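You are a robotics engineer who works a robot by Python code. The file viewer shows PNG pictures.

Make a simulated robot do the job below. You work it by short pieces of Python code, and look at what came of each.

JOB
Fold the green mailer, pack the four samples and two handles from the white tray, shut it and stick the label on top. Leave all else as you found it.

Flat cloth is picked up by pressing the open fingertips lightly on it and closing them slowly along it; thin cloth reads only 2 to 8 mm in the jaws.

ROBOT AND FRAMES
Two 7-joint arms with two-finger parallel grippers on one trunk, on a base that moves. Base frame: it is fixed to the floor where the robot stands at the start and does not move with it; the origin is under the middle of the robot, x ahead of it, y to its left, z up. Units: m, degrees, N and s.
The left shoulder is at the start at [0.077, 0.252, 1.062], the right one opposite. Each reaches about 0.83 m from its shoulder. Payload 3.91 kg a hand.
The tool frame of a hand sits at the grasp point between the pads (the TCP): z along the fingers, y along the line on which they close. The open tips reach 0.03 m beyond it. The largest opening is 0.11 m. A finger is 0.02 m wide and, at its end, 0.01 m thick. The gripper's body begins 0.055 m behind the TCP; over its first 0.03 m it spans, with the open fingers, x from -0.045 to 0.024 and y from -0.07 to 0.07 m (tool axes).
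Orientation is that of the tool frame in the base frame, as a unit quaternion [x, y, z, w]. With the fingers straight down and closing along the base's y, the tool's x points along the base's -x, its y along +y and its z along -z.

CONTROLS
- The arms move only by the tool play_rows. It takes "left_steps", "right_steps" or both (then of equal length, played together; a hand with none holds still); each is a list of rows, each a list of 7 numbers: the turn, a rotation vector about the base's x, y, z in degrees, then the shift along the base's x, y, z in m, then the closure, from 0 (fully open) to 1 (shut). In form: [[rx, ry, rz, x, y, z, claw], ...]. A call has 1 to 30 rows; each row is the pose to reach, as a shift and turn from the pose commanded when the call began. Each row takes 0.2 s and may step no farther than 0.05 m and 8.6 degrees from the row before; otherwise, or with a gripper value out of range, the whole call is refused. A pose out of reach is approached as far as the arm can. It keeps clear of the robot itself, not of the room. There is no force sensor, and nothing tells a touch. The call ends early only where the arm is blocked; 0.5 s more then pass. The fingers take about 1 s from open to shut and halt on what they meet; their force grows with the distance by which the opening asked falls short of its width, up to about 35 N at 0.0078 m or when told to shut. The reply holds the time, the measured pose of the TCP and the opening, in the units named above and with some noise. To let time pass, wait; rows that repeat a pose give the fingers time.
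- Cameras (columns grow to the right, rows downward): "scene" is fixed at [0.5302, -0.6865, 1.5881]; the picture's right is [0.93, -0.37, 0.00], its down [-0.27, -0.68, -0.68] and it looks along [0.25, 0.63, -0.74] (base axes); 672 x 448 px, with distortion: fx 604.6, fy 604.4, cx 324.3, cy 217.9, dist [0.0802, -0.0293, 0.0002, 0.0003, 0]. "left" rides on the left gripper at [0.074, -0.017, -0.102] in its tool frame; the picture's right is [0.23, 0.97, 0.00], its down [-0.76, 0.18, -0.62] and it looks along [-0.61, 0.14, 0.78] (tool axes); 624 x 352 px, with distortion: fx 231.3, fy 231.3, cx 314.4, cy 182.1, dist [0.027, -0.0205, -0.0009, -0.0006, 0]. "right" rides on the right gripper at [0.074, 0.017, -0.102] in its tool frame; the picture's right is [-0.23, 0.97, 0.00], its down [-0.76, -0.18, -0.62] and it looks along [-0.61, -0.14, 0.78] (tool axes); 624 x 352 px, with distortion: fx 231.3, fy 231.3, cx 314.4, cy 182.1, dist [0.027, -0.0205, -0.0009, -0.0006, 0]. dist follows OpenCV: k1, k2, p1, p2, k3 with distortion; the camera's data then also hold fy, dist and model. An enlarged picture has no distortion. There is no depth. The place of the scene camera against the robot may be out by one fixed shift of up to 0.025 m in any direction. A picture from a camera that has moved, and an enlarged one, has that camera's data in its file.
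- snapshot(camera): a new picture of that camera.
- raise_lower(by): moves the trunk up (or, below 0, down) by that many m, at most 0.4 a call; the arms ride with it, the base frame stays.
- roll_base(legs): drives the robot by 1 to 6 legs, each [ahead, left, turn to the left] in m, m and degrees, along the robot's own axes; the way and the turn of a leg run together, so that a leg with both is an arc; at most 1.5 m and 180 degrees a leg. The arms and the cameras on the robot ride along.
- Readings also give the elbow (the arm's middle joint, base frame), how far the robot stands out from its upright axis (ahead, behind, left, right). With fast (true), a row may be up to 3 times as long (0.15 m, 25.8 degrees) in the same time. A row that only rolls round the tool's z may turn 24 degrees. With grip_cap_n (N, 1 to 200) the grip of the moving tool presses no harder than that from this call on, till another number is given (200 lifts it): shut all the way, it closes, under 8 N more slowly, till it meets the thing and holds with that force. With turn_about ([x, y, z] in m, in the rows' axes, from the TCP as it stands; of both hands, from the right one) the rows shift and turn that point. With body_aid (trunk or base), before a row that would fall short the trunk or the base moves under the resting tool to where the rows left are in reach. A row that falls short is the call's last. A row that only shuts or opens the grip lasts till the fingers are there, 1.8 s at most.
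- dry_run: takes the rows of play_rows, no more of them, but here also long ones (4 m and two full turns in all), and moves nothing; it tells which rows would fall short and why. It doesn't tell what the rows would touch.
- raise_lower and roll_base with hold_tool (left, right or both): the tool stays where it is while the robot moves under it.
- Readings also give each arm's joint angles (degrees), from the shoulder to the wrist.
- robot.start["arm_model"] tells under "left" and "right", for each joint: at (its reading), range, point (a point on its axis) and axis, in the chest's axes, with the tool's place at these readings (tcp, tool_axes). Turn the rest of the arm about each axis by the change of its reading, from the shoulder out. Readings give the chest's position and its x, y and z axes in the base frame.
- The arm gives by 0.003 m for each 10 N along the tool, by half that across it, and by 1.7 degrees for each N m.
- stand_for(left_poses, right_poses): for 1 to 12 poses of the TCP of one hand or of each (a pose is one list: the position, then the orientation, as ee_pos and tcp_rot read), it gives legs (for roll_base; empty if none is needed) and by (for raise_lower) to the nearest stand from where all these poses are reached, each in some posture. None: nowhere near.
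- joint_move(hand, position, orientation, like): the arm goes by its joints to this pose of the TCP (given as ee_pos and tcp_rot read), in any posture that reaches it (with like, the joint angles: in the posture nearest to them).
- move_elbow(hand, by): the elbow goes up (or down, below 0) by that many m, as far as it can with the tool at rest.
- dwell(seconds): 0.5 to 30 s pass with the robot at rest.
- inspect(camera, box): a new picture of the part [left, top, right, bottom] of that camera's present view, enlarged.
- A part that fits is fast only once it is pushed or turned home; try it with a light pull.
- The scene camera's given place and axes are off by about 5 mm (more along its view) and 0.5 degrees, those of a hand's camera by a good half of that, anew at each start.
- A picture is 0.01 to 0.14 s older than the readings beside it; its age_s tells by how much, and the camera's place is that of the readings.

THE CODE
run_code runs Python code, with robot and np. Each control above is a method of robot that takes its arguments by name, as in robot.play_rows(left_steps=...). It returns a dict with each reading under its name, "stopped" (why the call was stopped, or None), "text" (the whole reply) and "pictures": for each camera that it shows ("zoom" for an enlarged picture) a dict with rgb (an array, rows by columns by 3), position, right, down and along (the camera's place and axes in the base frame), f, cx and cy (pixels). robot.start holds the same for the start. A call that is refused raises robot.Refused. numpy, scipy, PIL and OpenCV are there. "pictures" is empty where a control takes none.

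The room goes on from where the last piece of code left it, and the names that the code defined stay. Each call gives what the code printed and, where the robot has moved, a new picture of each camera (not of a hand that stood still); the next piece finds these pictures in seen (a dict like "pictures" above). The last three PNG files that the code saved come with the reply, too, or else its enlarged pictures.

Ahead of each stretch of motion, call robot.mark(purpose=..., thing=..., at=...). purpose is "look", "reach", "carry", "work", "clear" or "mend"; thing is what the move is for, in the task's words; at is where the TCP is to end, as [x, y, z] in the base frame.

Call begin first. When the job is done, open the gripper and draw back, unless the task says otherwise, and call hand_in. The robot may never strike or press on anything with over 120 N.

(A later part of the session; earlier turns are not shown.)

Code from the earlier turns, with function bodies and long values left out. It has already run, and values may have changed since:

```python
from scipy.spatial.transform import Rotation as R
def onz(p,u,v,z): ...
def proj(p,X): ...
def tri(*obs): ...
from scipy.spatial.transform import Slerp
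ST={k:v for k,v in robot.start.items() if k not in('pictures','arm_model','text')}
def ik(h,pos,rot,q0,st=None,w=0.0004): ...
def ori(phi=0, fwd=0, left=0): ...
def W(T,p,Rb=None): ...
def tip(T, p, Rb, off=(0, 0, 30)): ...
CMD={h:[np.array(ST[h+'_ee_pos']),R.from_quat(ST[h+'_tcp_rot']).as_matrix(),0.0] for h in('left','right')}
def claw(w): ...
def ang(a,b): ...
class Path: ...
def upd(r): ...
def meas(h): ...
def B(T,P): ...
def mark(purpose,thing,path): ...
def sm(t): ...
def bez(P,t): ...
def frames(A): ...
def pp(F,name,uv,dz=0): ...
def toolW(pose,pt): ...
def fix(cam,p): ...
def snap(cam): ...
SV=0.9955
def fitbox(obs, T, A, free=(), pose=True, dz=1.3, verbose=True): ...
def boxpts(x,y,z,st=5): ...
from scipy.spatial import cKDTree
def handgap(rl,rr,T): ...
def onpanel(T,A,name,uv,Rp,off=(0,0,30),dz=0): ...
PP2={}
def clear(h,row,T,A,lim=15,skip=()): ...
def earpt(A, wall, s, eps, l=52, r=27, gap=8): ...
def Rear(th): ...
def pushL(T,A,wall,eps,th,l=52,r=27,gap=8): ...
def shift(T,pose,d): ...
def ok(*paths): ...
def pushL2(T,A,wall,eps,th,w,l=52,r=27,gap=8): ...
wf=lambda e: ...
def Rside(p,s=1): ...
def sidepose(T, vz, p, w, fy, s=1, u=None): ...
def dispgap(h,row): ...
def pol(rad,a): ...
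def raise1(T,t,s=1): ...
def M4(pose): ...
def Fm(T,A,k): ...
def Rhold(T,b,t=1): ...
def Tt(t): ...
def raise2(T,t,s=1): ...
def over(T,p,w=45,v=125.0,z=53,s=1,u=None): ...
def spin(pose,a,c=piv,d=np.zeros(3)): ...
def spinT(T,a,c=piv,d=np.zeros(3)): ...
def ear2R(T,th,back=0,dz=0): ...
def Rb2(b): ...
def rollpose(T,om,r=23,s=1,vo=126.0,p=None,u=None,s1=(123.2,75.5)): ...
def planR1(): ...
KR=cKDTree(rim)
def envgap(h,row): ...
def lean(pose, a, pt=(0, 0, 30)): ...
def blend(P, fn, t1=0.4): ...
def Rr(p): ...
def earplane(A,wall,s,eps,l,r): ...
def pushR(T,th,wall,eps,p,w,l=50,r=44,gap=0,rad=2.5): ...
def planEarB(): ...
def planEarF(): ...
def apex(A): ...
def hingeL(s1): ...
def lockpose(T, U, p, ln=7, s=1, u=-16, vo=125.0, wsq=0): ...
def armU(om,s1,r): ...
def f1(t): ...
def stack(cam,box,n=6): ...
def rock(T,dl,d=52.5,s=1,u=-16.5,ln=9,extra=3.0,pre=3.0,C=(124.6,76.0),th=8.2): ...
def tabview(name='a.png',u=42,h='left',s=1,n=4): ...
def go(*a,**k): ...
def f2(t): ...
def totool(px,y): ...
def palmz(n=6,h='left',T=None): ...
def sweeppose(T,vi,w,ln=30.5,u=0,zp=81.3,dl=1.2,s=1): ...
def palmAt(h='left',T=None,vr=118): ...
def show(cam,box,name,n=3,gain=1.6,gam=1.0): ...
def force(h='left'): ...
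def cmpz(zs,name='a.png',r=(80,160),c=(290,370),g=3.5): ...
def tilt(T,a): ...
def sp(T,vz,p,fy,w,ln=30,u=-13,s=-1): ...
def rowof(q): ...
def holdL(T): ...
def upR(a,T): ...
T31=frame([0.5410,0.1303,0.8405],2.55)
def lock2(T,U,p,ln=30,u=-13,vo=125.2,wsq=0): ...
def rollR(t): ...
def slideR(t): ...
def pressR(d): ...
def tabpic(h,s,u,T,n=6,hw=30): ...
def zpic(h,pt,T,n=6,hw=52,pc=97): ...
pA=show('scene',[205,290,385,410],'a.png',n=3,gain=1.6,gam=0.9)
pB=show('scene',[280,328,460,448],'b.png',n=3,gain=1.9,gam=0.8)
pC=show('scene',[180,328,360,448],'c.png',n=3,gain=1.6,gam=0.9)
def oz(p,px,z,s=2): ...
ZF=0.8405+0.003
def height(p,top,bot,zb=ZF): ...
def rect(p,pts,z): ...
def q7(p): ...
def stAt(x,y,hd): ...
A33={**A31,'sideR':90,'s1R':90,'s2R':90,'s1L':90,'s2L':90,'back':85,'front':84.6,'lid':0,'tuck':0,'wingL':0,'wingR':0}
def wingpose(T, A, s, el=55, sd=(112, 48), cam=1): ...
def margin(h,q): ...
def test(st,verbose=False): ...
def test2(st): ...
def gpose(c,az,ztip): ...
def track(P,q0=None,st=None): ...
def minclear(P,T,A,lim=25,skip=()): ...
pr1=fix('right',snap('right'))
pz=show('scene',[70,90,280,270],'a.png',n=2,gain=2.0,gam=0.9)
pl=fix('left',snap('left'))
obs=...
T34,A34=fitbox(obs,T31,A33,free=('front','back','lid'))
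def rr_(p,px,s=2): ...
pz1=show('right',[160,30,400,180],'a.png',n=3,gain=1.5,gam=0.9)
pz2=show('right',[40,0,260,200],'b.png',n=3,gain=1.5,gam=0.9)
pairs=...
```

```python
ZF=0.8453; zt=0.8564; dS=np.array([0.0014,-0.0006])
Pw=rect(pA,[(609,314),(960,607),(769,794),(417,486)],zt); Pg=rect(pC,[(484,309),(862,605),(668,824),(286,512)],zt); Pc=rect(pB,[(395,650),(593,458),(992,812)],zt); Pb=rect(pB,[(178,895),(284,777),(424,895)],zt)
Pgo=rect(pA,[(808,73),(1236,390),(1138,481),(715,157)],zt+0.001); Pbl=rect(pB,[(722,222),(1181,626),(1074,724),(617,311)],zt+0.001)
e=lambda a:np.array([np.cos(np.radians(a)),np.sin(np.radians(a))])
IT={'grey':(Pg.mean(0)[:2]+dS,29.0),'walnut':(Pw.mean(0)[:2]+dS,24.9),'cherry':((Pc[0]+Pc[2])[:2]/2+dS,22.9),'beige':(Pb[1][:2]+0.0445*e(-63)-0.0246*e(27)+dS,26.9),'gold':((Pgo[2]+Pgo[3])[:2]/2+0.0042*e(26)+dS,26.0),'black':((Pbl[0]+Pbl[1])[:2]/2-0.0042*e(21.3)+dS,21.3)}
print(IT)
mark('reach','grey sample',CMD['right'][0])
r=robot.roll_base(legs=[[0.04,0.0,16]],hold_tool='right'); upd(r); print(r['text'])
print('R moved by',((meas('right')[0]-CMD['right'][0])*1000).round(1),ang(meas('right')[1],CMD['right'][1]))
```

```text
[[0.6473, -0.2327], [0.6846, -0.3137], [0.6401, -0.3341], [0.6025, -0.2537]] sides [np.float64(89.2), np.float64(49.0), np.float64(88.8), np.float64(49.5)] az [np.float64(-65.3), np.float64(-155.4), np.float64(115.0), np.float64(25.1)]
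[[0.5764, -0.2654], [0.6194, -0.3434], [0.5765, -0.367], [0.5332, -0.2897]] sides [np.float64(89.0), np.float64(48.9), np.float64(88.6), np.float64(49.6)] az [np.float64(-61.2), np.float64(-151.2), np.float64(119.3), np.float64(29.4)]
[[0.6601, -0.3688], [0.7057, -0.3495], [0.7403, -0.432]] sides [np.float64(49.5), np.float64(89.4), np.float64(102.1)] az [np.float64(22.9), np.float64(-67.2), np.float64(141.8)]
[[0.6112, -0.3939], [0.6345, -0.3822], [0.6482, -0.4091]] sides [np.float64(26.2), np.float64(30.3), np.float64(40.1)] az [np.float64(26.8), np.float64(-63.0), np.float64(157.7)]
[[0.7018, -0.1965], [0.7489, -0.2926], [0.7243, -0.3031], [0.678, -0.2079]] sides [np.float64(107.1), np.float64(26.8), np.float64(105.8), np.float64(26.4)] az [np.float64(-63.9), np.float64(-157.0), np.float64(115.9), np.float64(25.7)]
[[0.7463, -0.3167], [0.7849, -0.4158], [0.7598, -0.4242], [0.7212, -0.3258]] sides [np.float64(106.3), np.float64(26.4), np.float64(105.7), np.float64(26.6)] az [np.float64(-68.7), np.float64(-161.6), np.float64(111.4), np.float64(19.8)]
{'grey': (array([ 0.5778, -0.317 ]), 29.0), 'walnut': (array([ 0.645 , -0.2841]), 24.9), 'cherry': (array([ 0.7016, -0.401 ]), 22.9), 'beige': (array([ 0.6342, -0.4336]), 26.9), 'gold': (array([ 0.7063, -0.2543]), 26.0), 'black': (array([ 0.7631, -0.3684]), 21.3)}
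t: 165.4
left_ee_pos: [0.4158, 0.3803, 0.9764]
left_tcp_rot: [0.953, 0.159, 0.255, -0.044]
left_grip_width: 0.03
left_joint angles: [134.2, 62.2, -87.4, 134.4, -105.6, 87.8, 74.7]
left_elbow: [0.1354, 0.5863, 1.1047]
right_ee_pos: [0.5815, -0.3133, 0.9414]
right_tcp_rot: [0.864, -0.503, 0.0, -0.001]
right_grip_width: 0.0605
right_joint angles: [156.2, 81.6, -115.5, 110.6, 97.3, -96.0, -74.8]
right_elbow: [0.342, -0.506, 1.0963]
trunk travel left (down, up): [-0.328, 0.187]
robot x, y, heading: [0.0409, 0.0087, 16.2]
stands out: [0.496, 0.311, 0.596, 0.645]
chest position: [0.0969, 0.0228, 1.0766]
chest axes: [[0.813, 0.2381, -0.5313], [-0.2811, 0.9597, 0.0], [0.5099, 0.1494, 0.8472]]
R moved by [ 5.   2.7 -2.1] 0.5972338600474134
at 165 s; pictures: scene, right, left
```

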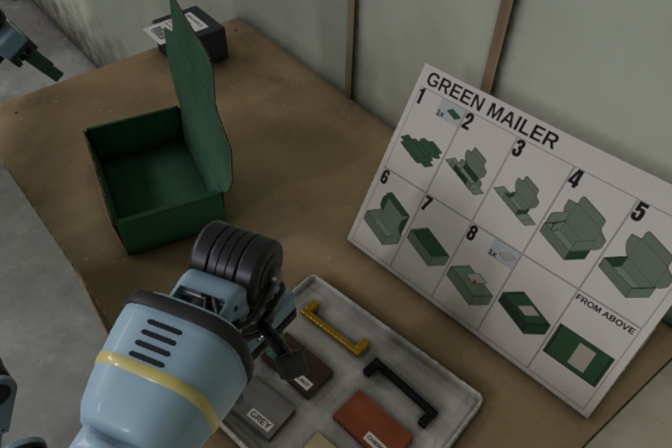

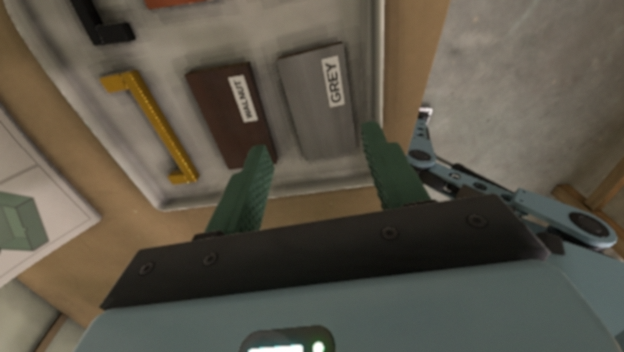

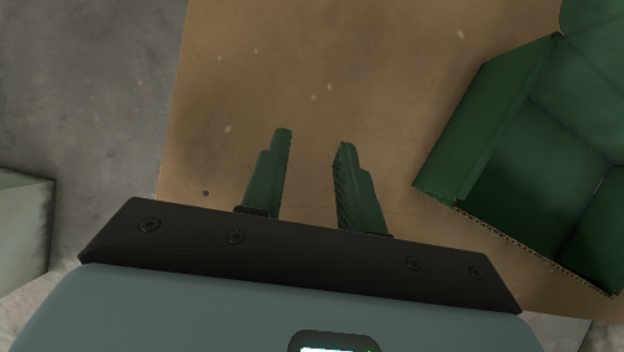

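```python
pz1=show('right',[160,30,400,180],'a.png',n=2,gain=1.5,gam=0.9)
P=np.array([[*(q[:2]+dS),zt] for q in np.r_[Pg,Pw]])
print(((proj(pz1,P)+.5)*2-.5).round(0))
print(robot.dry_run(right_steps=[[0,0,0,0,0,0,0.45]]))
```

```text
[[742. 606.]
 [607. 140.]
 [914.  63.]
 [982. 559.]
 [383. 651.]
 [181. 209.]
 [469. 162.]
 [608. 622.]]
{'stopped': None, 'text': 'every row is in reach', 'every row is in reach': '', 'pictures': {}}
at 165 s; pictures: scene, a.png
```

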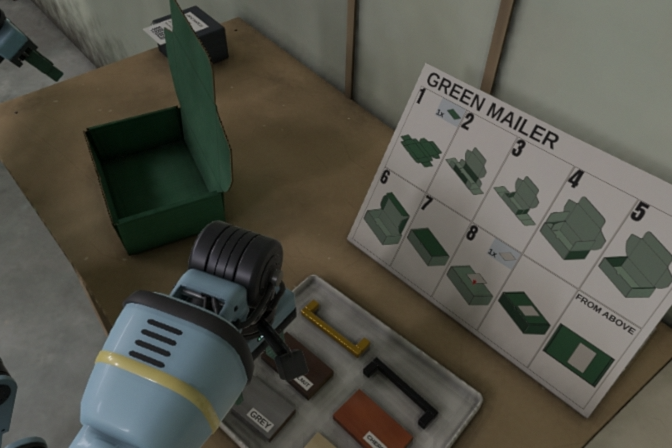

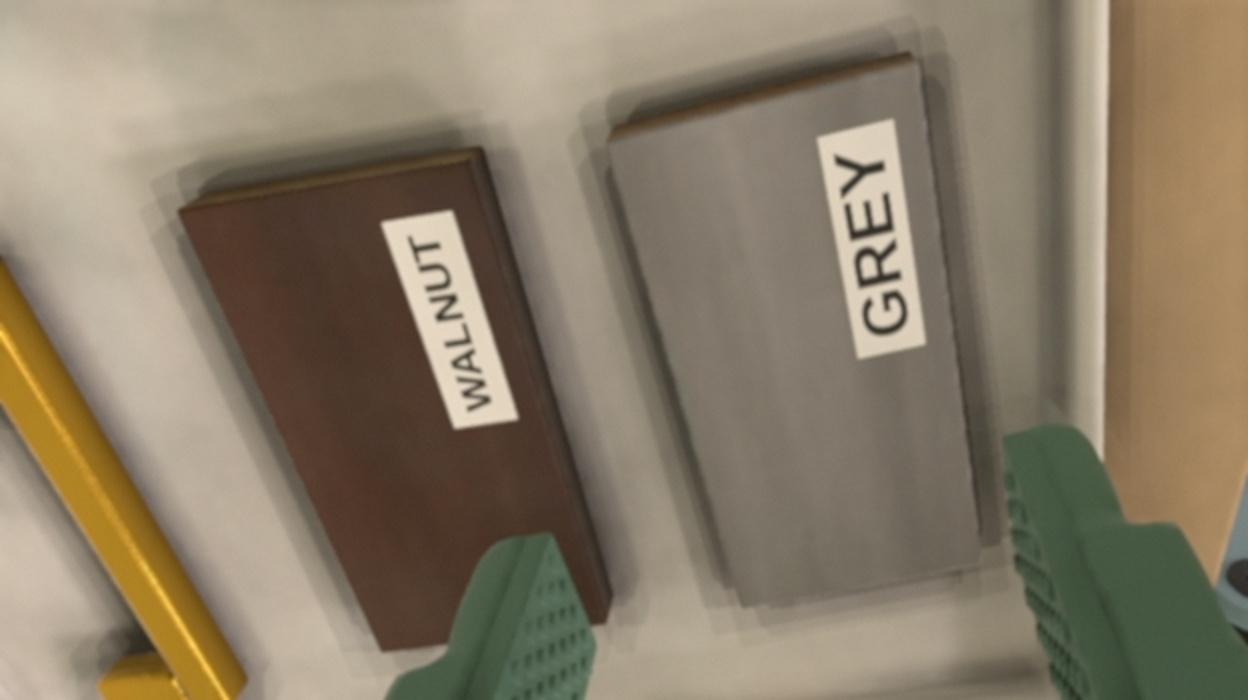

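```python
for h in('left','right'): CMD[h][0],CMD[h][1]=meas(h)
PR=Path('right'); PR.to(gpose(*IT['grey'],ZF+0.016),w=60,v=28)
mark('reach','grey sample',gpose(*IT['grey'],ZF+0.002)[0])
r=go(PR)
print((meas('right')[0]-CMD['right'][0])*1000)
```

```text
left tcp(box) [-115.3  254.9  135.9] dev mm [0. 0. 0.] deg [0. 0. 0.] w 30.0 q [ 134.   62.  -87.  134. -106.   88.   75.]
right tcp(box) [  16.5 -448.    51.4] dev mm [-1.3  0.5  0.6] deg [-0.    0.    0.07] w 60.5 q [ 150.   84. -117.  112.   93.  -90.  -74.]
[-1.3641  0.4585  0.6   ]
at 166 s; pictures: scene, right
```

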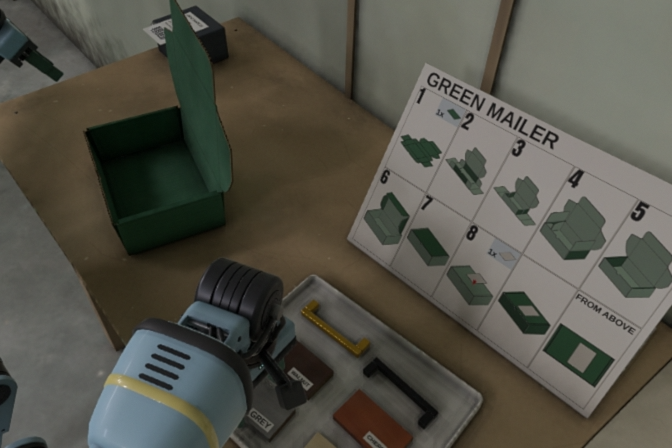

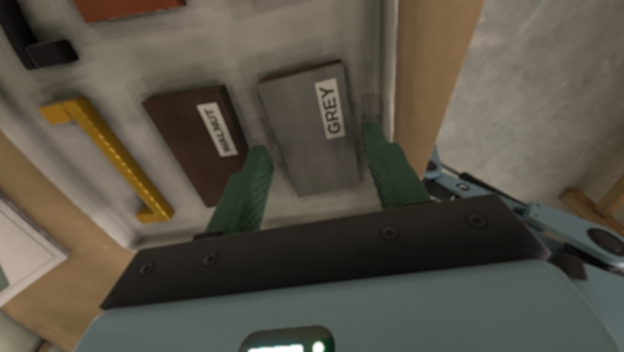

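```python
def rpoly(pts,rad):
    pts=[np.array(p,float) for p in pts]; out=[pts[0]]
    for a,b,c,r_ in zip(pts,pts[1:],pts[2:],rad):
        r1=min(r_[0],np.linalg.norm(a-b)); r2=min(r_[1],np.linalg.norm(c-b))
        s=b+(a-b)/np.linalg.norm(a-b)*r1; e_=b+(c-b)/np.linalg.norm(c-b)*r2
        out+=[bez([s,b,e_],t) for t in np.linspace(0,1,25)]
    out=np.array(out+[pts[-1]]); d=np.r_[0,np.cumsum(np.linalg.norm(np.diff(out,axis=0),axis=1))]
    return (lambda s:np.array([np.interp(s,d,out[:,k]) for k in range(3)])),d[-1]
def flow(P,pts,rad,Rto,w=None,v=43,first=(18,32),last=(24,13,6),rot=(0.1,0.8),wspan=(0.1,0.6)):
    p0,r0,c0=P.cur; f,L=rpoly([p0]+list(pts),rad); L*=1000
    mid=L-sum(first)-sum(last); n=int(np.ceil(mid/v)); steps=list(first)+[mid/n]*n+list(last)
    sl_=Slerp([0,1],R.from_matrix([r0,Rto])); w0=110*(1-c0); w1=w0 if w is None else w
    for s in np.cumsum(steps):
        t=np.clip((s/L-rot[0])/(rot[1]-rot[0]),0,1); tw=np.clip((s/L-wspan[0])/(wspan[1]-wspan[0]),0,1)
        P.add(f(s/1000),sl_(float(0.5*t+0.5*sm(t))).as_matrix(),claw(w0+(w1-w0)*tw))
    return P
def placepose(u,v,ztip): return tip(T34,[u,v,ztip],ori(-90))
def itemgap(P,half,T,A,i0=0):
    # half: tool-frame box of the carried thing
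    pts=boxpts(*half,4); F=frames(A); allp=np.concatenate([pp(F,k,PP2[k])*[1,SV,1] for k in PP2 if k!='base']); tr=cKDTree(allp); gb=[];gt=[]
    for p,r_,c in P.rows[i0:]:
        Xw=p+pts@r_.T/1000; gb.append(tr.query((Xw-T[:3,3])@T[:3,:3]*1000)[0].min()); gt.append(KR.query(Xw)[0].min()*1000)
    return round(min(gb),1),round(min(gt),1)
ZC=0.8405+0.105+0.03
def carry(name,u,v,ztip,wg,wo,P=None):
    P=P or Path('right'); g=gpose(*IT[name],ZF+0.002); q=placepose(u,v,ztip)
    via=W(T34,[-2,-215,0]); via[2]=ZC+0.004
    flow(P,[np.r_[g[0][:2],ZC-0.025],via,np.r_[q[0][:2],ZC],q[0]],[(0.045,0.07),(0.06,0.06),(0.03,0.022)],q[1],first=(14,30))
    return P,q
SAMP=((-44.5,44.5),(-24.6,24.6),(21,32))
PR=Path('right'); PR.to(gpose(*IT['grey'],ZF+0.002),n=1); PR.to(PR.cur[:2],w=43,n=1)
PR,q=carry('grey',15,-50,2.85+2+0.8,43,58,PR)
print(len(PR.rows),minclear(PR,T34,A34),itemgap(PR,SAMP,T34,A34,2))
for rr,t in zip(PR.rows,track(PR)): print(B(T34,toolW(rr,(0,0,30))).round(0),round(110*(1-rr[2])),t)
print(ok(PR))
```

```text
18 ({'body/lid': (14.2, 17), 'wrist/tuck': (19.8, 17), 'fing/base': (4.2, 17), 'wrist/lid': (19.6, 17), 'body/back': (20.7, 17)}, {'tray': 11.0, 'card': 221.0, 'table': 5.6}) (np.float64(22.5), np.float64(28.9))
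[  18. -448.    7.] 60 (np.float64(0.0), array([123.,  84., -91., 112.,  90., -90., -75.]))
[  18. -448.    7.] 43 (np.float64(0.0), array([117.,  84., -84., 112.,  90., -91., -75.]))
[  18. -448.   21.] 43 (np.float64(0.0), array([116.,  84., -81., 112.,  91., -93., -74.]))
[  18. -446.   51.] 43 (np.float64(0.0), array([121.,  83., -81., 112.,  93., -97., -74.]))
[  15. -417.   79.] 43 (np.float64(0.0), array([ 129.,   80.,  -84.,  113.,   96., -101.,  -67.]))
[  12. -377.   89.] 43 (np.float64(0.0), array([ 133.,   75.,  -88.,  115.,   98., -100.,  -58.]))
[   8. -336.   94.] 43 (np.float64(0.0), array([136.,  69., -91., 116., 100., -99., -48.]))
[   5. -294.   99.] 43 (np.float64(0.0), array([138.,  63., -92., 116., 102., -98., -39.]))
[   2. -253.  104.] 43 (np.float64(0.0), array([139.,  57., -93., 115., 103., -96., -30.]))
[   1. -211.  107.] 43 (np.float64(0.0), array([139.,  50., -93., 113., 104., -95., -22.]))
[   3. -170.  108.] 43 (np.float64(0.0), array([139.,  43., -94., 109., 105., -93., -15.]))
[   7. -128.  107.] 43 (np.float64(0.0), array([139.,  36., -94., 104., 105., -92., -11.]))
[ 11. -86. 106.] 43 (np.float64(0.0), array([139.,  29., -95.,  98., 105., -91.,  -7.]))
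[ 15. -51.  90.] 43 (np.float64(0.0), array([137.,  23., -95.,  93., 104., -90.,  -6.]))
[ 15. -50.  49.] 43 (np.float64(0.0), array([133.,  23., -97.,  94.,  99., -87.,  -5.]))
[ 15. -50.  25.] 43 (np.float64(0.0), array([130.,  23., -97.,  95.,  97., -85.,  -5.]))
[ 15. -50.  12.] 43 (np.float64(0.0), array([128.,  23., -97.,  95.,  95., -85.,  -5.]))
[ 15. -50.   6.] 43 (np.float64(0.0), array([128.,  23., -97.,  95.,  95., -84.,  -5.]))
True
at 166 s; pictures: scene
```

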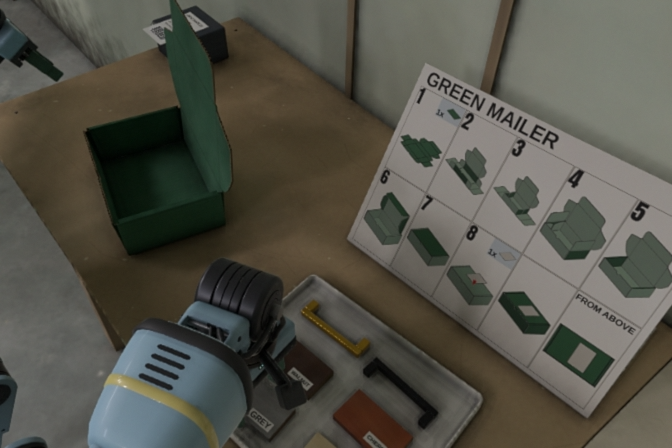

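```python
def pickplace(name,u,v,ztip,wg,wmin,thing):
    PR=Path('right'); PR.to(PR.cur[:2],w=wg,n=1); mark('reach',thing,PR); go(PR,quiet=True,check=False)
    w=ST['right_grip_width']*1000; print('grip',round(w,1))
    if w<wmin: raise RuntimeError('nothing held')
    PR,q=carry(name,u,v,ztip,wg,0); mark('carry',thing,PR); go(PR)
PR=Path('right'); PR.to(gpose(*IT['grey'],ZF+0.002),n=1); mark('reach','grey sample',PR); go(PR,quiet=True); print((meas('right')[0]-CMD['right'][0])*1000)
pickplace('grey',15,-50,2.85+2+0.8,43,46,'grey sample')
```

```text
[-0.4641 -0.9415 -0.    ]
grip 49.1
left tcp(box) [-115.3  254.9  136. ] dev mm [0.  0.  0.1] deg [0. 0. 0.] w 30.0 q [ 134.   62.  -87.  134. -106.   88.   75.]
right tcp(box) [ 12.9 -50.4  36. ] dev mm [-2.1 -0.4  0.3] deg [ 0.   -0.   -0.09] w 49.1 q [ 136.   22. -107.   96.  102.  -77.   -5.]
at 171 s; pictures: scene, right
```

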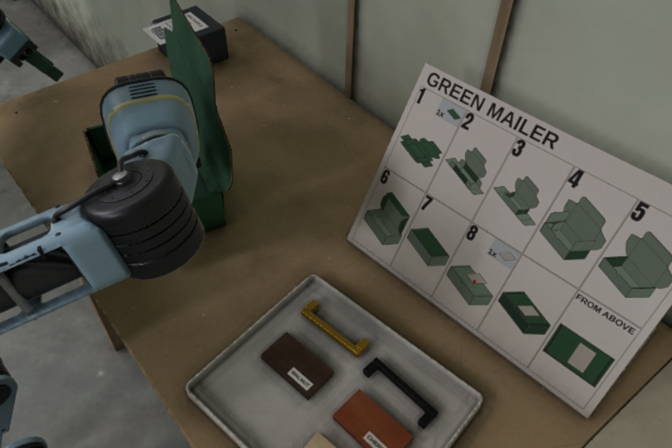

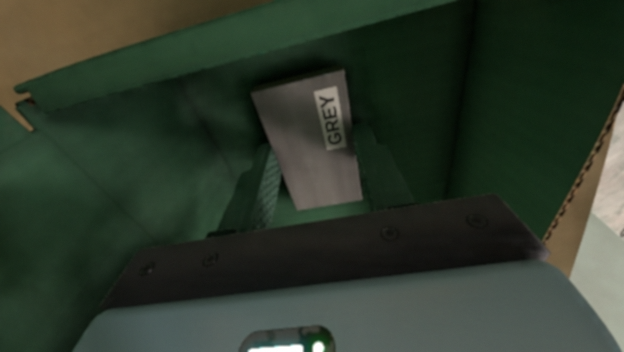

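```python
def fetch(name,wopen,wnext,thing,ztip=0.002,run=True,prev='sample'):
    PR=Path('right'); PR.to(PR.cur[:2],w=wopen,n=1)
    g=gpose(*IT[name],ZF+ztip); p0=PR.cur[0]; via=W(T34,[-2,-215,0]); via[2]=ZC+0.004
    flow(PR,[np.r_[p0[:2],ZC],via,np.r_[g[0][:2],ZC-0.025],g[0]],[(0.022,0.03),(0.06,0.06),(0.07,0.04)],g[1],w=wnext,first=(22,),last=(26,14,7),rot=(0.2,0.85),wspan=(0.3,0.7))
    print(len(PR.rows),minclear(PR,T34,A34))
    if run:
        mark('reach',thing,PR); go(PR); print((meas('right')[0]-CMD['right'][0])*1000)
    return PR
PR=fetch('walnut',60,61,'walnut sample')
```

```text
16 ({'fing/base': (4.2, 0), 'fing/back': (20.7, 0), 'fing/lid': (23.1, 0), 'body/back': (20.7, 0), 'body/lid': (14.2, 0), 'wrist/lid': (19.6, 0), 'wrist/tuck': (19.8, 0)}, {'tray': 55.0, 'card': 174.0, 'table': 5.6})
left tcp(box) [-115.4  255.   135.9] dev mm [-0.1  0.1  0. ] deg [0. 0. 0.] w 30.0 q [ 134.   62.  -87.  134. -106.   88.   75.]
right tcp(box) [  86.4 -417.2   37.7] dev mm [0.  1.2 0.9] deg [-0.12  0.23 -0.15] w 61.0 q [ 138.   70. -109.   98.   95.  -85.  -72.]
[-0.0172  1.2123  0.9   ]
at 175 s; pictures: scene, right
```

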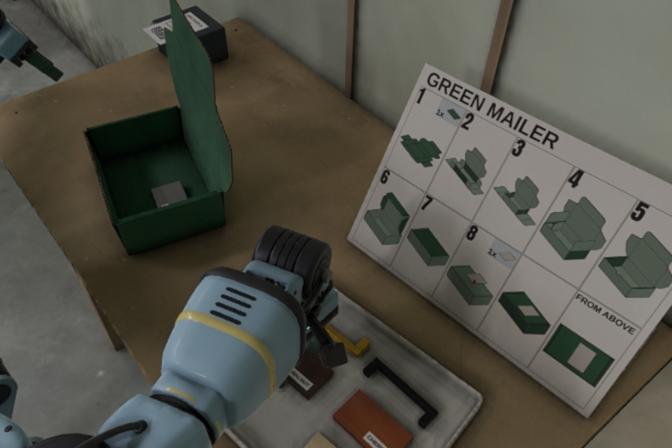

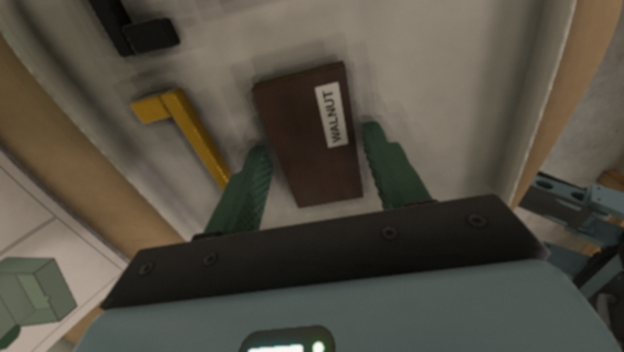

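```python
PRt,q=carry('walnut',15,50,2.85+2.6+0.6,43,0); print(minclear(PRt,T34,A34),itemgap(PRt,SAMP,T34,A34),round(min(handgap(CMD['left'],rr,T34) for rr in PRt.rows)))
pickplace('walnut',15,50,2.85+2.6+0.6,43,46,'walnut sample')
```

```text
({'body/lid': (14.2, 17), 'fing/back': (20.2, 17), 'fing/lid': (22.6, 17), 'wrist/tuck': (19.8, 17), 'fing/base': (4.6, 17), 'wrist/lid': (19.6, 17), 'body/back': (21.0, 17)}, {'tray': 55.0, 'card': 176.0, 'table': 6.0}) (np.float64(22.5), np.float64(30.9)) 132
grip 49.1
left tcp(box) [-115.3  255.   135.9] dev mm [0.  0.1 0. ] deg [0. 0. 0.] w 30.0 q [ 134.   62.  -87.  134. -106.   88.   75.]
right tcp(box) [14.5 50.  37.7] dev mm [-0.5  0.   1.6] deg [-0.08  0.24 -0.09] w 49.1 q [ 133.    4. -106.   76.  105.  -79.   -7.]
at 180 s; pictures: scene, right
```

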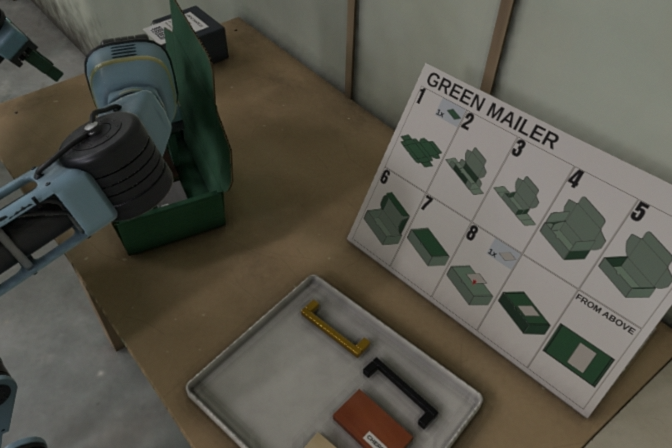

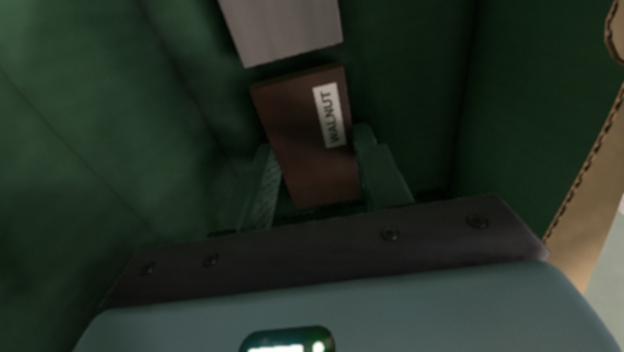

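```python
PR=fetch('cherry',60,61,'cherry sample')
pz1=show('right',[240,10,560,220],'a.png',n=2,gain=1.5,gam=0.9)
```

```text
22 ({'fing/base': (4.6, 0), 'fing/back': (20.7, 0), 'fing/lid': (23.1, 0), 'body/back': (21.0, 0), 'body/lid': (14.2, 0), 'wrist/lid': (19.6, 0), 'wrist/tuck': (19.8, 0)}, {'tray': 62.0, 'card': 170.0, 'table': 6.0})
left tcp(box) [-115.4  254.9  135.9] dev mm [-0.1  0.   0. ] deg [0. 0. 0.] w 30.0 q [ 134.   62.  -87.  134. -106.   88.   75.]
right tcp(box) [ 136.9 -537.7   40.1] dev mm [-1.2 -0.2  3.3] deg [ 0.09 -0.07  0.2 ] w 60.9 q [ 137.   70. -110.   74.   96.  -86.  -95.]
[-1.2279 -0.2281  3.3   ]
at 185 s; pictures: scene, right, a.png
```

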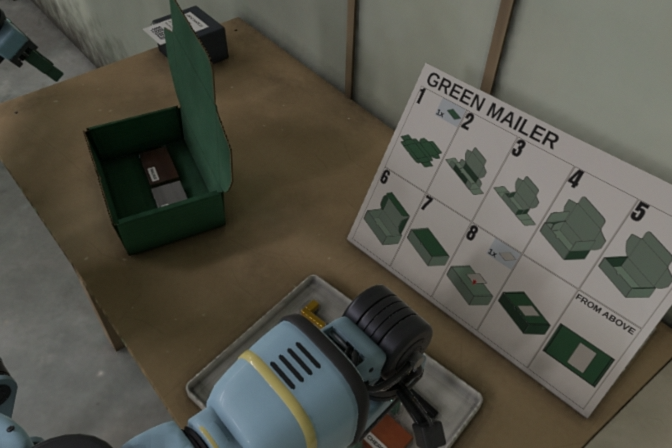

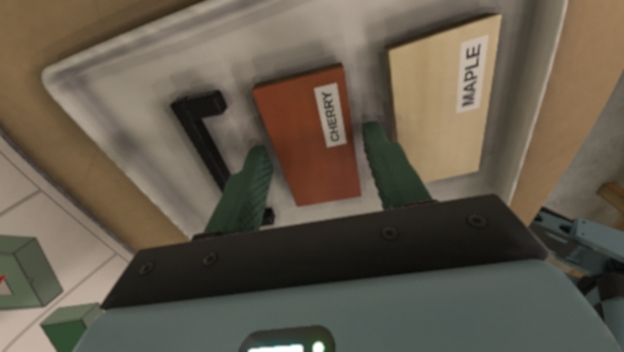

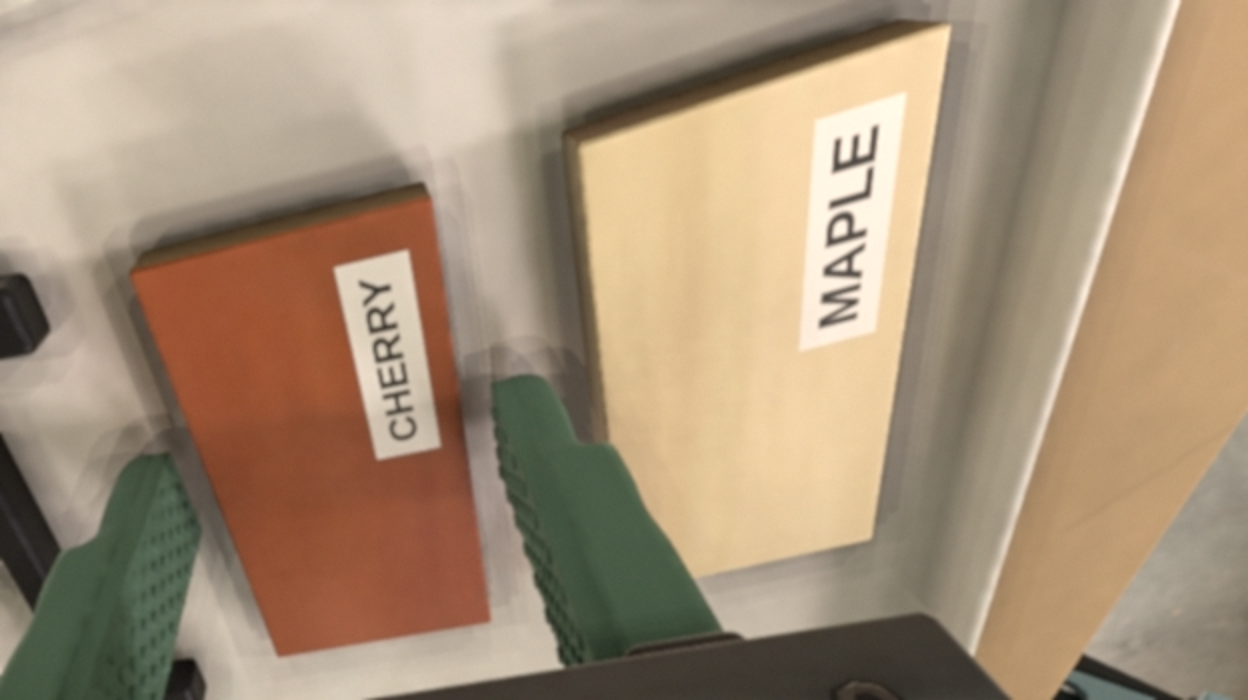

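```python
Pm=rect(pz1,[(578,143),(951,25),(872,539)],zt); Pc2=rect(pz1,[(130,273),(430,194),(490,621),(279,657)],zt)
print('maple',(Pm[0]+Pm[2])[:2]/2,IT['beige'],'cherry',Pc2.mean(0)[:2],IT['cherry'])
off=(meas('right')[0][2]-0.03-ZF)*1000; print('tips above floor',off)
pickplace('cherry',14.5,50,2.85+11.1+off-0.5,43,46,'cherry sample')
```

```text
[[0.677, -0.4622], [0.6319, -0.4844], [0.5914, -0.4043]] sides [np.float64(50.2), np.float64(89.8), np.float64(103.3)] az [np.float64(-153.8), np.float64(116.8), np.float64(-34.1)]
[[0.7423, -0.432], [0.6969, -0.4518], [0.6622, -0.3691], [0.7074, -0.3499]] sides [np.float64(49.6), np.float64(89.6), np.float64(49.1), np.float64(89.2)] az [np.float64(-156.4), np.float64(112.8), np.float64(23.1), np.float64(-67.0)]
maple [ 0.6342 -0.4333] (array([ 0.6342, -0.4336]), 26.9) cherry [ 0.7022 -0.4007] (array([ 0.7016, -0.401 ]), 22.9)
tips above floor 5.299999999999971
grip 49.3
left tcp(box) [-115.4  254.9  136.1] dev mm [-0.1  0.   0.2] deg [-0.1  -0.12 -0.03] w 30.0 q [ 134.   62.  -87.  134. -106.   88.   75.]
right tcp(box) [13.2 49.  52.2] dev mm [-1.3 -1.   3.5] deg [-0.   -0.16 -0.09] w 49.3 q [ 135.    4. -105.   76.  106.  -80.   -7.]
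at 190 s; pictures: scene, right
```

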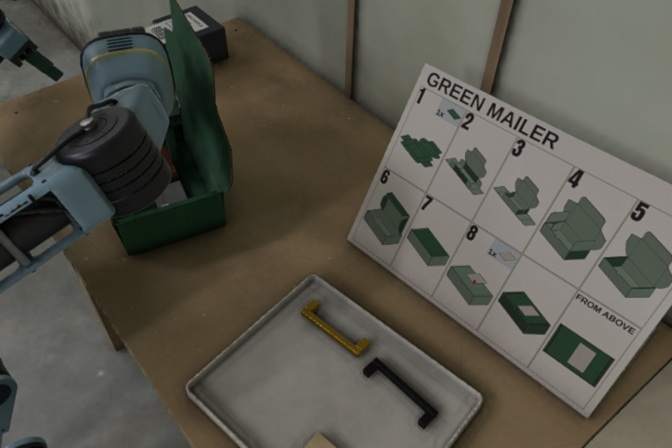

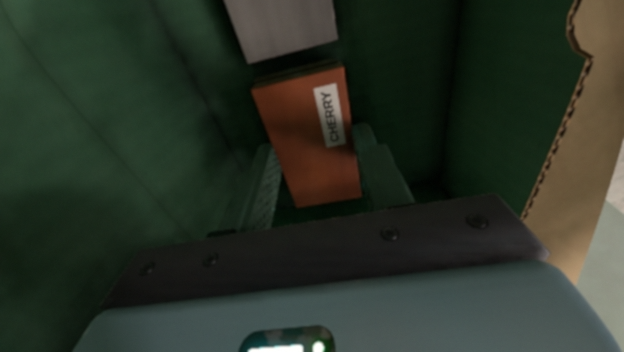

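```python
CMD['right'][0]=CMD['right'][0]+[-0.001,0,0.003]
PR=Path('right'); PR.to(placepose(14.3,49.5,2.85+11.1+5.3-0.3),n=1); mark('carry','cherry sample',PR); go(PR,quiet=True,check=False); print((meas('right')[0]-CMD['right'][0])*1000)
IT['beige']=(np.array([0.6342,-0.4333]),26.6)
PR=fetch('beige',60,60,'maple sample')
```

```text
[-0.954  -0.6444  3.15  ]
21 ({'fing/base': (17.5, 0), 'fing/back': (22.3, 0), 'fing/lid': (24.4, 0), 'body/lid': (16.2, 0), 'wrist/lid': (23.4, 0), 'wrist/tuck': (21.5, 0)}, {'tray': 12.0, 'card': 216.0, 'table': 6.8})
left tcp(box) [-114.6  255.   136. ] dev mm [0.7 0.2 0.1] deg [ 0.03  0.   -0.11] w 30.0 q [ 134.   62.  -88.  134. -106.   88.   75.]
right tcp(box) [  68.4 -568.6   33.5] dev mm [-1.1 -1.6 -3.3] deg [ 0.06  0.09 -0.2 ] w 60.0 q [ 133.   84. -102.   88.   91.  -89.  -96.]
[-1.  -1.6 -3.3]
at 195 s; pictures: scene, right
```

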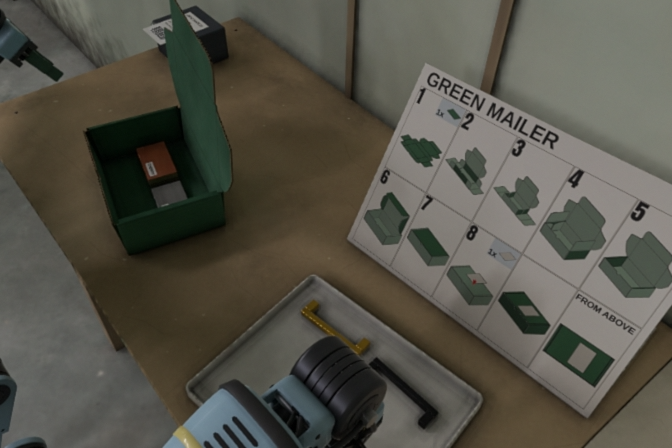

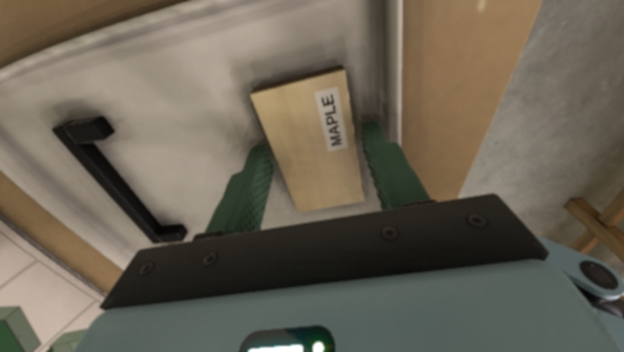

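```python
CMD['right'][0]=CMD['right'][0]-[0,0,0.003]; ZF=0.8438
off=(meas('right')[0][2]-0.03-ZF)*1000; print(off)
pickplace('beige',14.5,-50,2.85+11.3+off+0.8,43,46,'maple sample')
```

```text
0.19999999999997797
grip 48.9
left tcp(box) [-114.6  255.   135.9] dev mm [0.7 0.2 0. ] deg [ 0.03  0.   -0.11] w 30.0 q [ 133.   62.  -88.  134. -107.   87.   75.]
right tcp(box) [ 14.4 -49.3  46.7] dev mm [-0.1  0.7  1.5] deg [0.   0.   0.16] w 48.9 q [129.  23. -99.  95.  96. -84.  -5.]
at 200 s; pictures: scene, right
```

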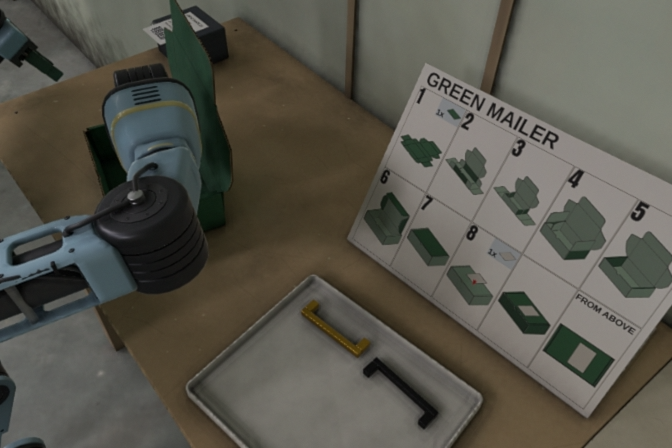

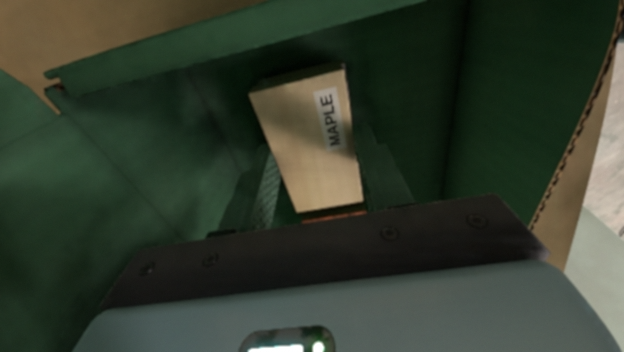

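```python
PR=fetch('gold',60,26,'gold handle',ztip=0.0025)
```

```text
16 ({'fing/base': (13.7, 0), 'fing/back': (21.8, 0), 'fing/lid': (24.2, 0), 'body/lid': (15.6, 0), 'wrist/lid': (21.6, 0), 'wrist/tuck': (20.9, 0)}, {'tray': 19.0, 'card': 109.0, 'table': 5.8})
left tcp(box) [-114.5  255.   135.9] dev mm [0.8 0.2 0. ] deg [ 0.03  0.   -0.11] w 30.0 q [ 133.   62.  -88.  134. -107.   87.   75.]
right tcp(box) [ 150.5 -389.9   36.3] dev mm [1.7 1.2 0.5] deg [-0.03  0.16 -0.11] w 26.1 q [126.  59. -98.  81.  93. -87. -78.]
[1.6036 1.2707 0.5   ]
at 204 s; pictures: scene, right
```

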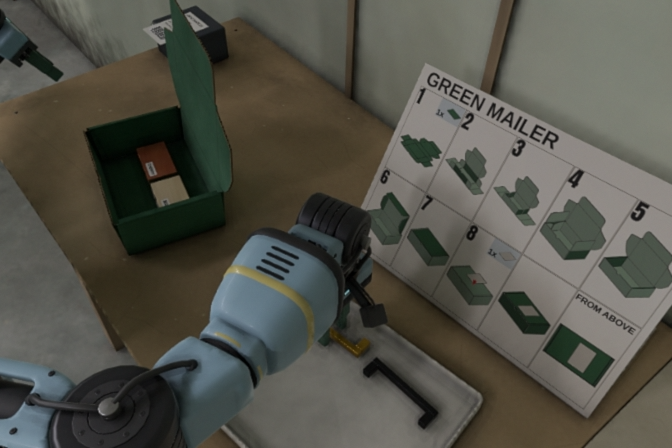

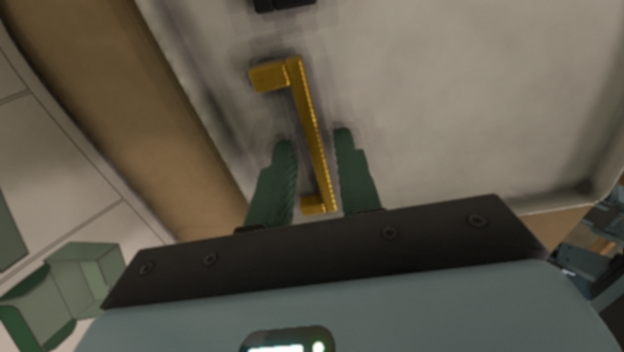

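```python
off=(meas('right')[0][2]-0.03-ZF)*1000; print(off)
HND=((-54,54),(-23,23),(20,33))
PRt,q=carry('gold',-40,-10,2.85+off+0.8,0,0); print(minclear(PRt,T34,A34),itemgap(PRt,HND,T34,A34))
pickplace('gold',-40,-10,2.85+off+0.8,0,5,'gold handle')
```

```text
3.0000000000000027
({'fing/front': (13.3, 16), 'fing/base': (5.2, 16), 'body/front': (16.9, 16)}, {'tray': 21.0, 'card': 112.0, 'table': 6.6}) (np.float64(16.1), np.float64(22.3))
grip 8.1
left tcp(box) [-114.5  255.2  136.2] dev mm [0.8 0.4 0.3] deg [ 0.03 -0.25  0.01] w 30.0 q [ 133.   62.  -88.  134. -107.   87.   75.]
right tcp(box) [-39.9 -10.9  38. ] dev mm [ 0.1 -0.9  1.3] deg [-0.24 -0.08  0.24] w 7.6 q [ 129.   16. -100.   99.   96.  -82.    5.]
at 209 s; pictures: scene, right
```

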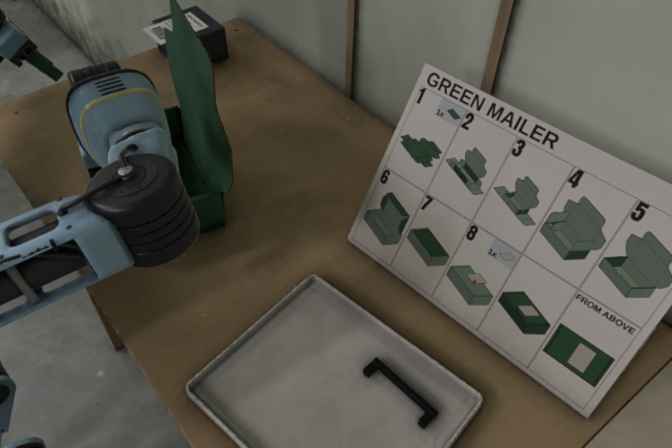

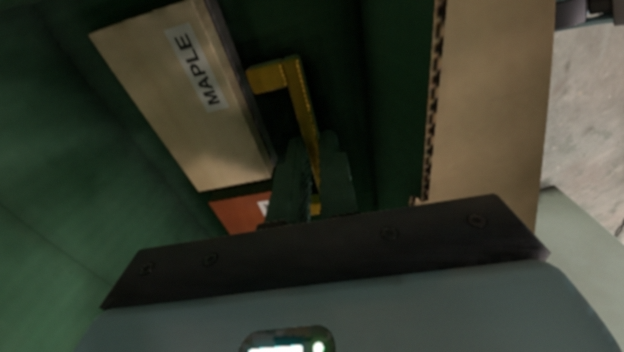

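```python
PR=fetch('black',20,26,'black handle',ztip=0.0025)
```

```text
20 ({'fing/base': (5.2, 0), 'fing/front': (16.3, 0), 'body/front': (16.9, 0)}, {'tray': 17.0, 'card': 104.0, 'table': 5.8})
left tcp(box) [-114.6  255.1  135.9] dev mm [0.7 0.3 0. ] deg [-0.11 -0.01 -0.03] w 30.0 q [ 133.   62.  -88.  135. -107.   87.   75.]
right tcp(box) [ 200.1 -508.3   37.1] dev mm [-0.8 -0.8  1.3] deg [ 0.07  0.09 -0.11] w 26.0 q [123.  56. -95.  53.  93. -88. -99.]
[-0.7536 -0.7926  1.3   ]
at 213 s; pictures: scene, right
```

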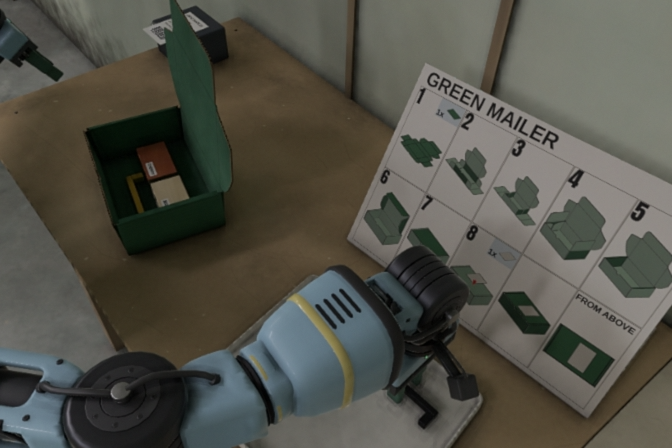

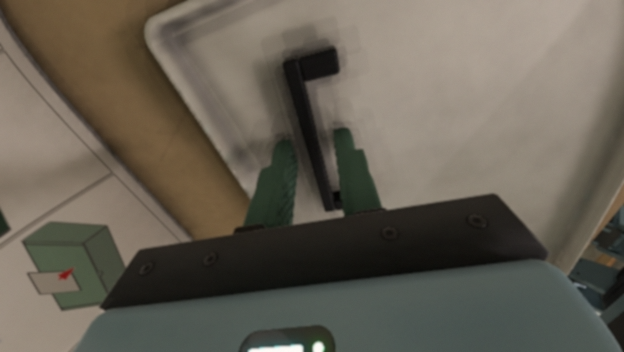

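```python
off=(meas('right')[0][2]-0.03-ZF)*1000; print(off)
PRt,q=carry('black',21,0,2.85+22.6+off+1.0,0,0); print(minclear(PRt,T34,A34),itemgap(PRt,HND,T34,A34))
pickplace('black',21,0,2.85+22.6+off+1.0,0,5,'black handle')
```

```text
3.8000000000000256
({'body/lid': (10.6, 18), 'body/tuck': (23.7, 14), 'wrist/tuck': (15.9, 18), 'wrist/lid': (19.0, 18)}, {'tray': 18.0, 'card': 107.0, 'table': 19.8}) (np.float64(27.7), np.float64(18.3))
grip 7.6
left tcp(box) [-114.5  255.   136. ] dev mm [0.8 0.2 0.1] deg [0. 0. 0.] w 30.0 q [ 133.   62.  -88.  134. -107.   87.   75.]
right tcp(box) [22.1  1.6 61.2] dev mm [1.1 1.6 0.9] deg [-0.33 -0.16 -0.25] w 7.6 q [129.  14. -97.  84.  97. -86.  -6.]
at 218 s; pictures: scene, right
```

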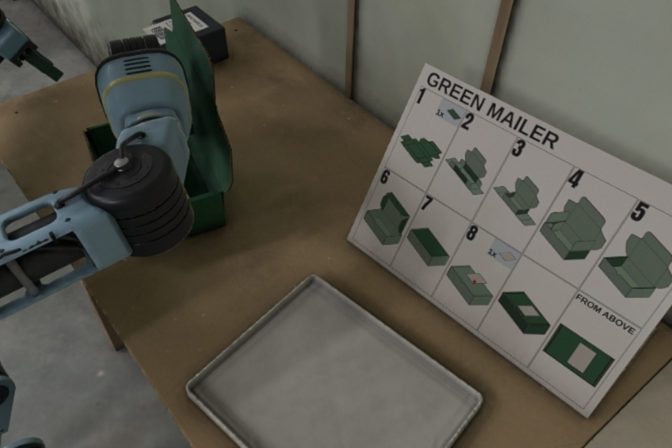

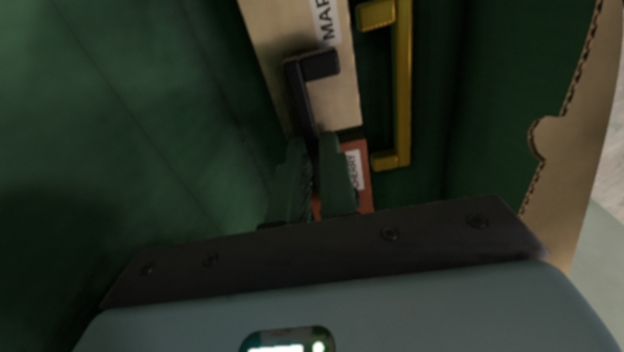

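```python
def wingpose(T,A,s,el=55,sd=(112,48),cam=1,back=0):
    # fingertips' centre at lid distance sd[0], depth sd[1]; fingers come in at el degrees above the wing's depth axis
    e_=np.radians(el); z=np.array([-np.sin(e_),-s*np.cos(e_),0]); x=cam*np.array([np.cos(e_),-s*np.sin(e_),0]); y=np.cross(z,x)
    return onpanel(T,A,'wing'+('L' if s>0 else 'R'),(152+sd[0],s*(112.5+sd[1])),np.c_[x,y,z],off=(0,0,30+back))
def WL(T,A,back=0): return wingpose(T,A,1,el=72,sd=(104,41),cam=1,back=back)
def WR(T,A,back=0): return wingpose(T,A,-1,el=54,sd=(103,39),cam=-1,back=back)
def Aw(wg,th,tk=0,bk=None):
    bk=np.interp(th,[-6,40],[86.3,88]) if bk is None else bk
    return {**A34,'wingL':wg,'wingR':wg,'back':bk,'lid':th+90-bk,'tuck':tk}
for h,fn in(('left',WL),('right',WR)):
    q=np.array(ST[h+'_joint angles']); 
    if h=='left': q=np.array([140,11,-100,36,-54,100,-73.])
    for wg,th,bk_ in((0,-5.5,40),(0,-5.5,0),(30,-5.5,0),(60,-5.5,0),(96,-3,0),(95,20,0),(94,40,0),(94,40,45)):
        A_=Aw(wg,th); pz_=fn(T34,A_,bk_); q,e_,a=ik(h,*pz_,q)
        print(h,wg,th,bk_,B(T34,pz_[0]).round(0),round(e_*1000+a,1),q.round(0),clear(h,(*pz_,claw(3 if bk_==0 else 26)),T34,A_,lim=20,skip=[('fing','wingL'),('fing','wingR')]))
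for tk in (20,40,55,70,80,90,103):
    A_=Aw(94,40,tk); print(tk,clear('right',(*WR(T34,A_),claw(3)),T34,A_,lim=25,skip=[('fing','wingR')]))
```

```text
left 0 -5.5 40 [100. 174. 244.] 2.0 [ 140.   -2. -100.   11.  -57.  110.  -84.] {}
left 0 -5.5 0 [ 96. 162. 206.] 0.0 [ 139.    8. -101.   33.  -54.  101.  -74.] {}
left 30 -5.5 0 [ 71. 155. 209.] 0.0 [139.  21. -94.  63. -64.  89. -30.] {}
left 60 -5.5 0 [ 53. 137. 210.] 0.0 [139.  24. -90.  77. -75.  87.  10.] {}
left 96 -3 0 [ 41. 107. 209.] 0.0 [142.  20. -92.  84. -84.  89.  56.] {}
left 95 20 0 [-10. 108. 182.] 0.0 [ 135.   33.  -88.  117. -112.   83.   77.] {}
left 94 40 0 [-42. 108. 144.] 0.0 [ 129.   39.  -95.  136. -145.   83.   94.] {}
left 94 40 45 [-80. 108. 168.] 0.0 [ 133.   40.  -93.  143. -139.   87.   97.] {}
right 0 -5.5 40 [  99. -192.  233.] 0.0 [127.  50. -71.  86. 117. -87. -33.] {}
right 0 -5.5 0 [  96. -168.  201.] 0.0 [122.  48. -70.  88. 114. -83. -31.] {}
right 30 -5.5 0 [  68. -161.  204.] 0.0 [124.  53. -70. 108.  96. -77.  12.] {}
right 60 -5.5 0 [  47. -140.  206.] 0.0 [132.  47. -78. 117.  81. -84.  55.] {}
right 96 -3 0 [  34. -106.  204.] 0.0 [145.  31. -94. 112.  80. -96.  99.] {}
right 95 20 0 [ -14. -107.  175.] 0.0 [ 149.   25. -105.  133.   59. -102.  124.] {}
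right 94 40 0 [ -44. -108.  136.] 0.0 [ 152.    8. -125.  140.   46. -113.  151.] {}
right 94 40 45 [ -87. -106.  147.] 0.0 [ 158.   -0. -122.  144.   58. -113.  161.] {}
20 {}
40 {'body/tuck': 11.7}
55 {'body/tuck': 12.4}
70 {'fing/tuck': 10.1, 'body/tuck': 9.0}
80 {'fing/tuck': 4.8, 'body/tuck': 16.2}
90 {'fing/tuck': 1.3, 'body/tuck': 24.9}
103 {'fing/tuck': 0.9}
at 218 s; pictures: none, as the robot has not moved
```

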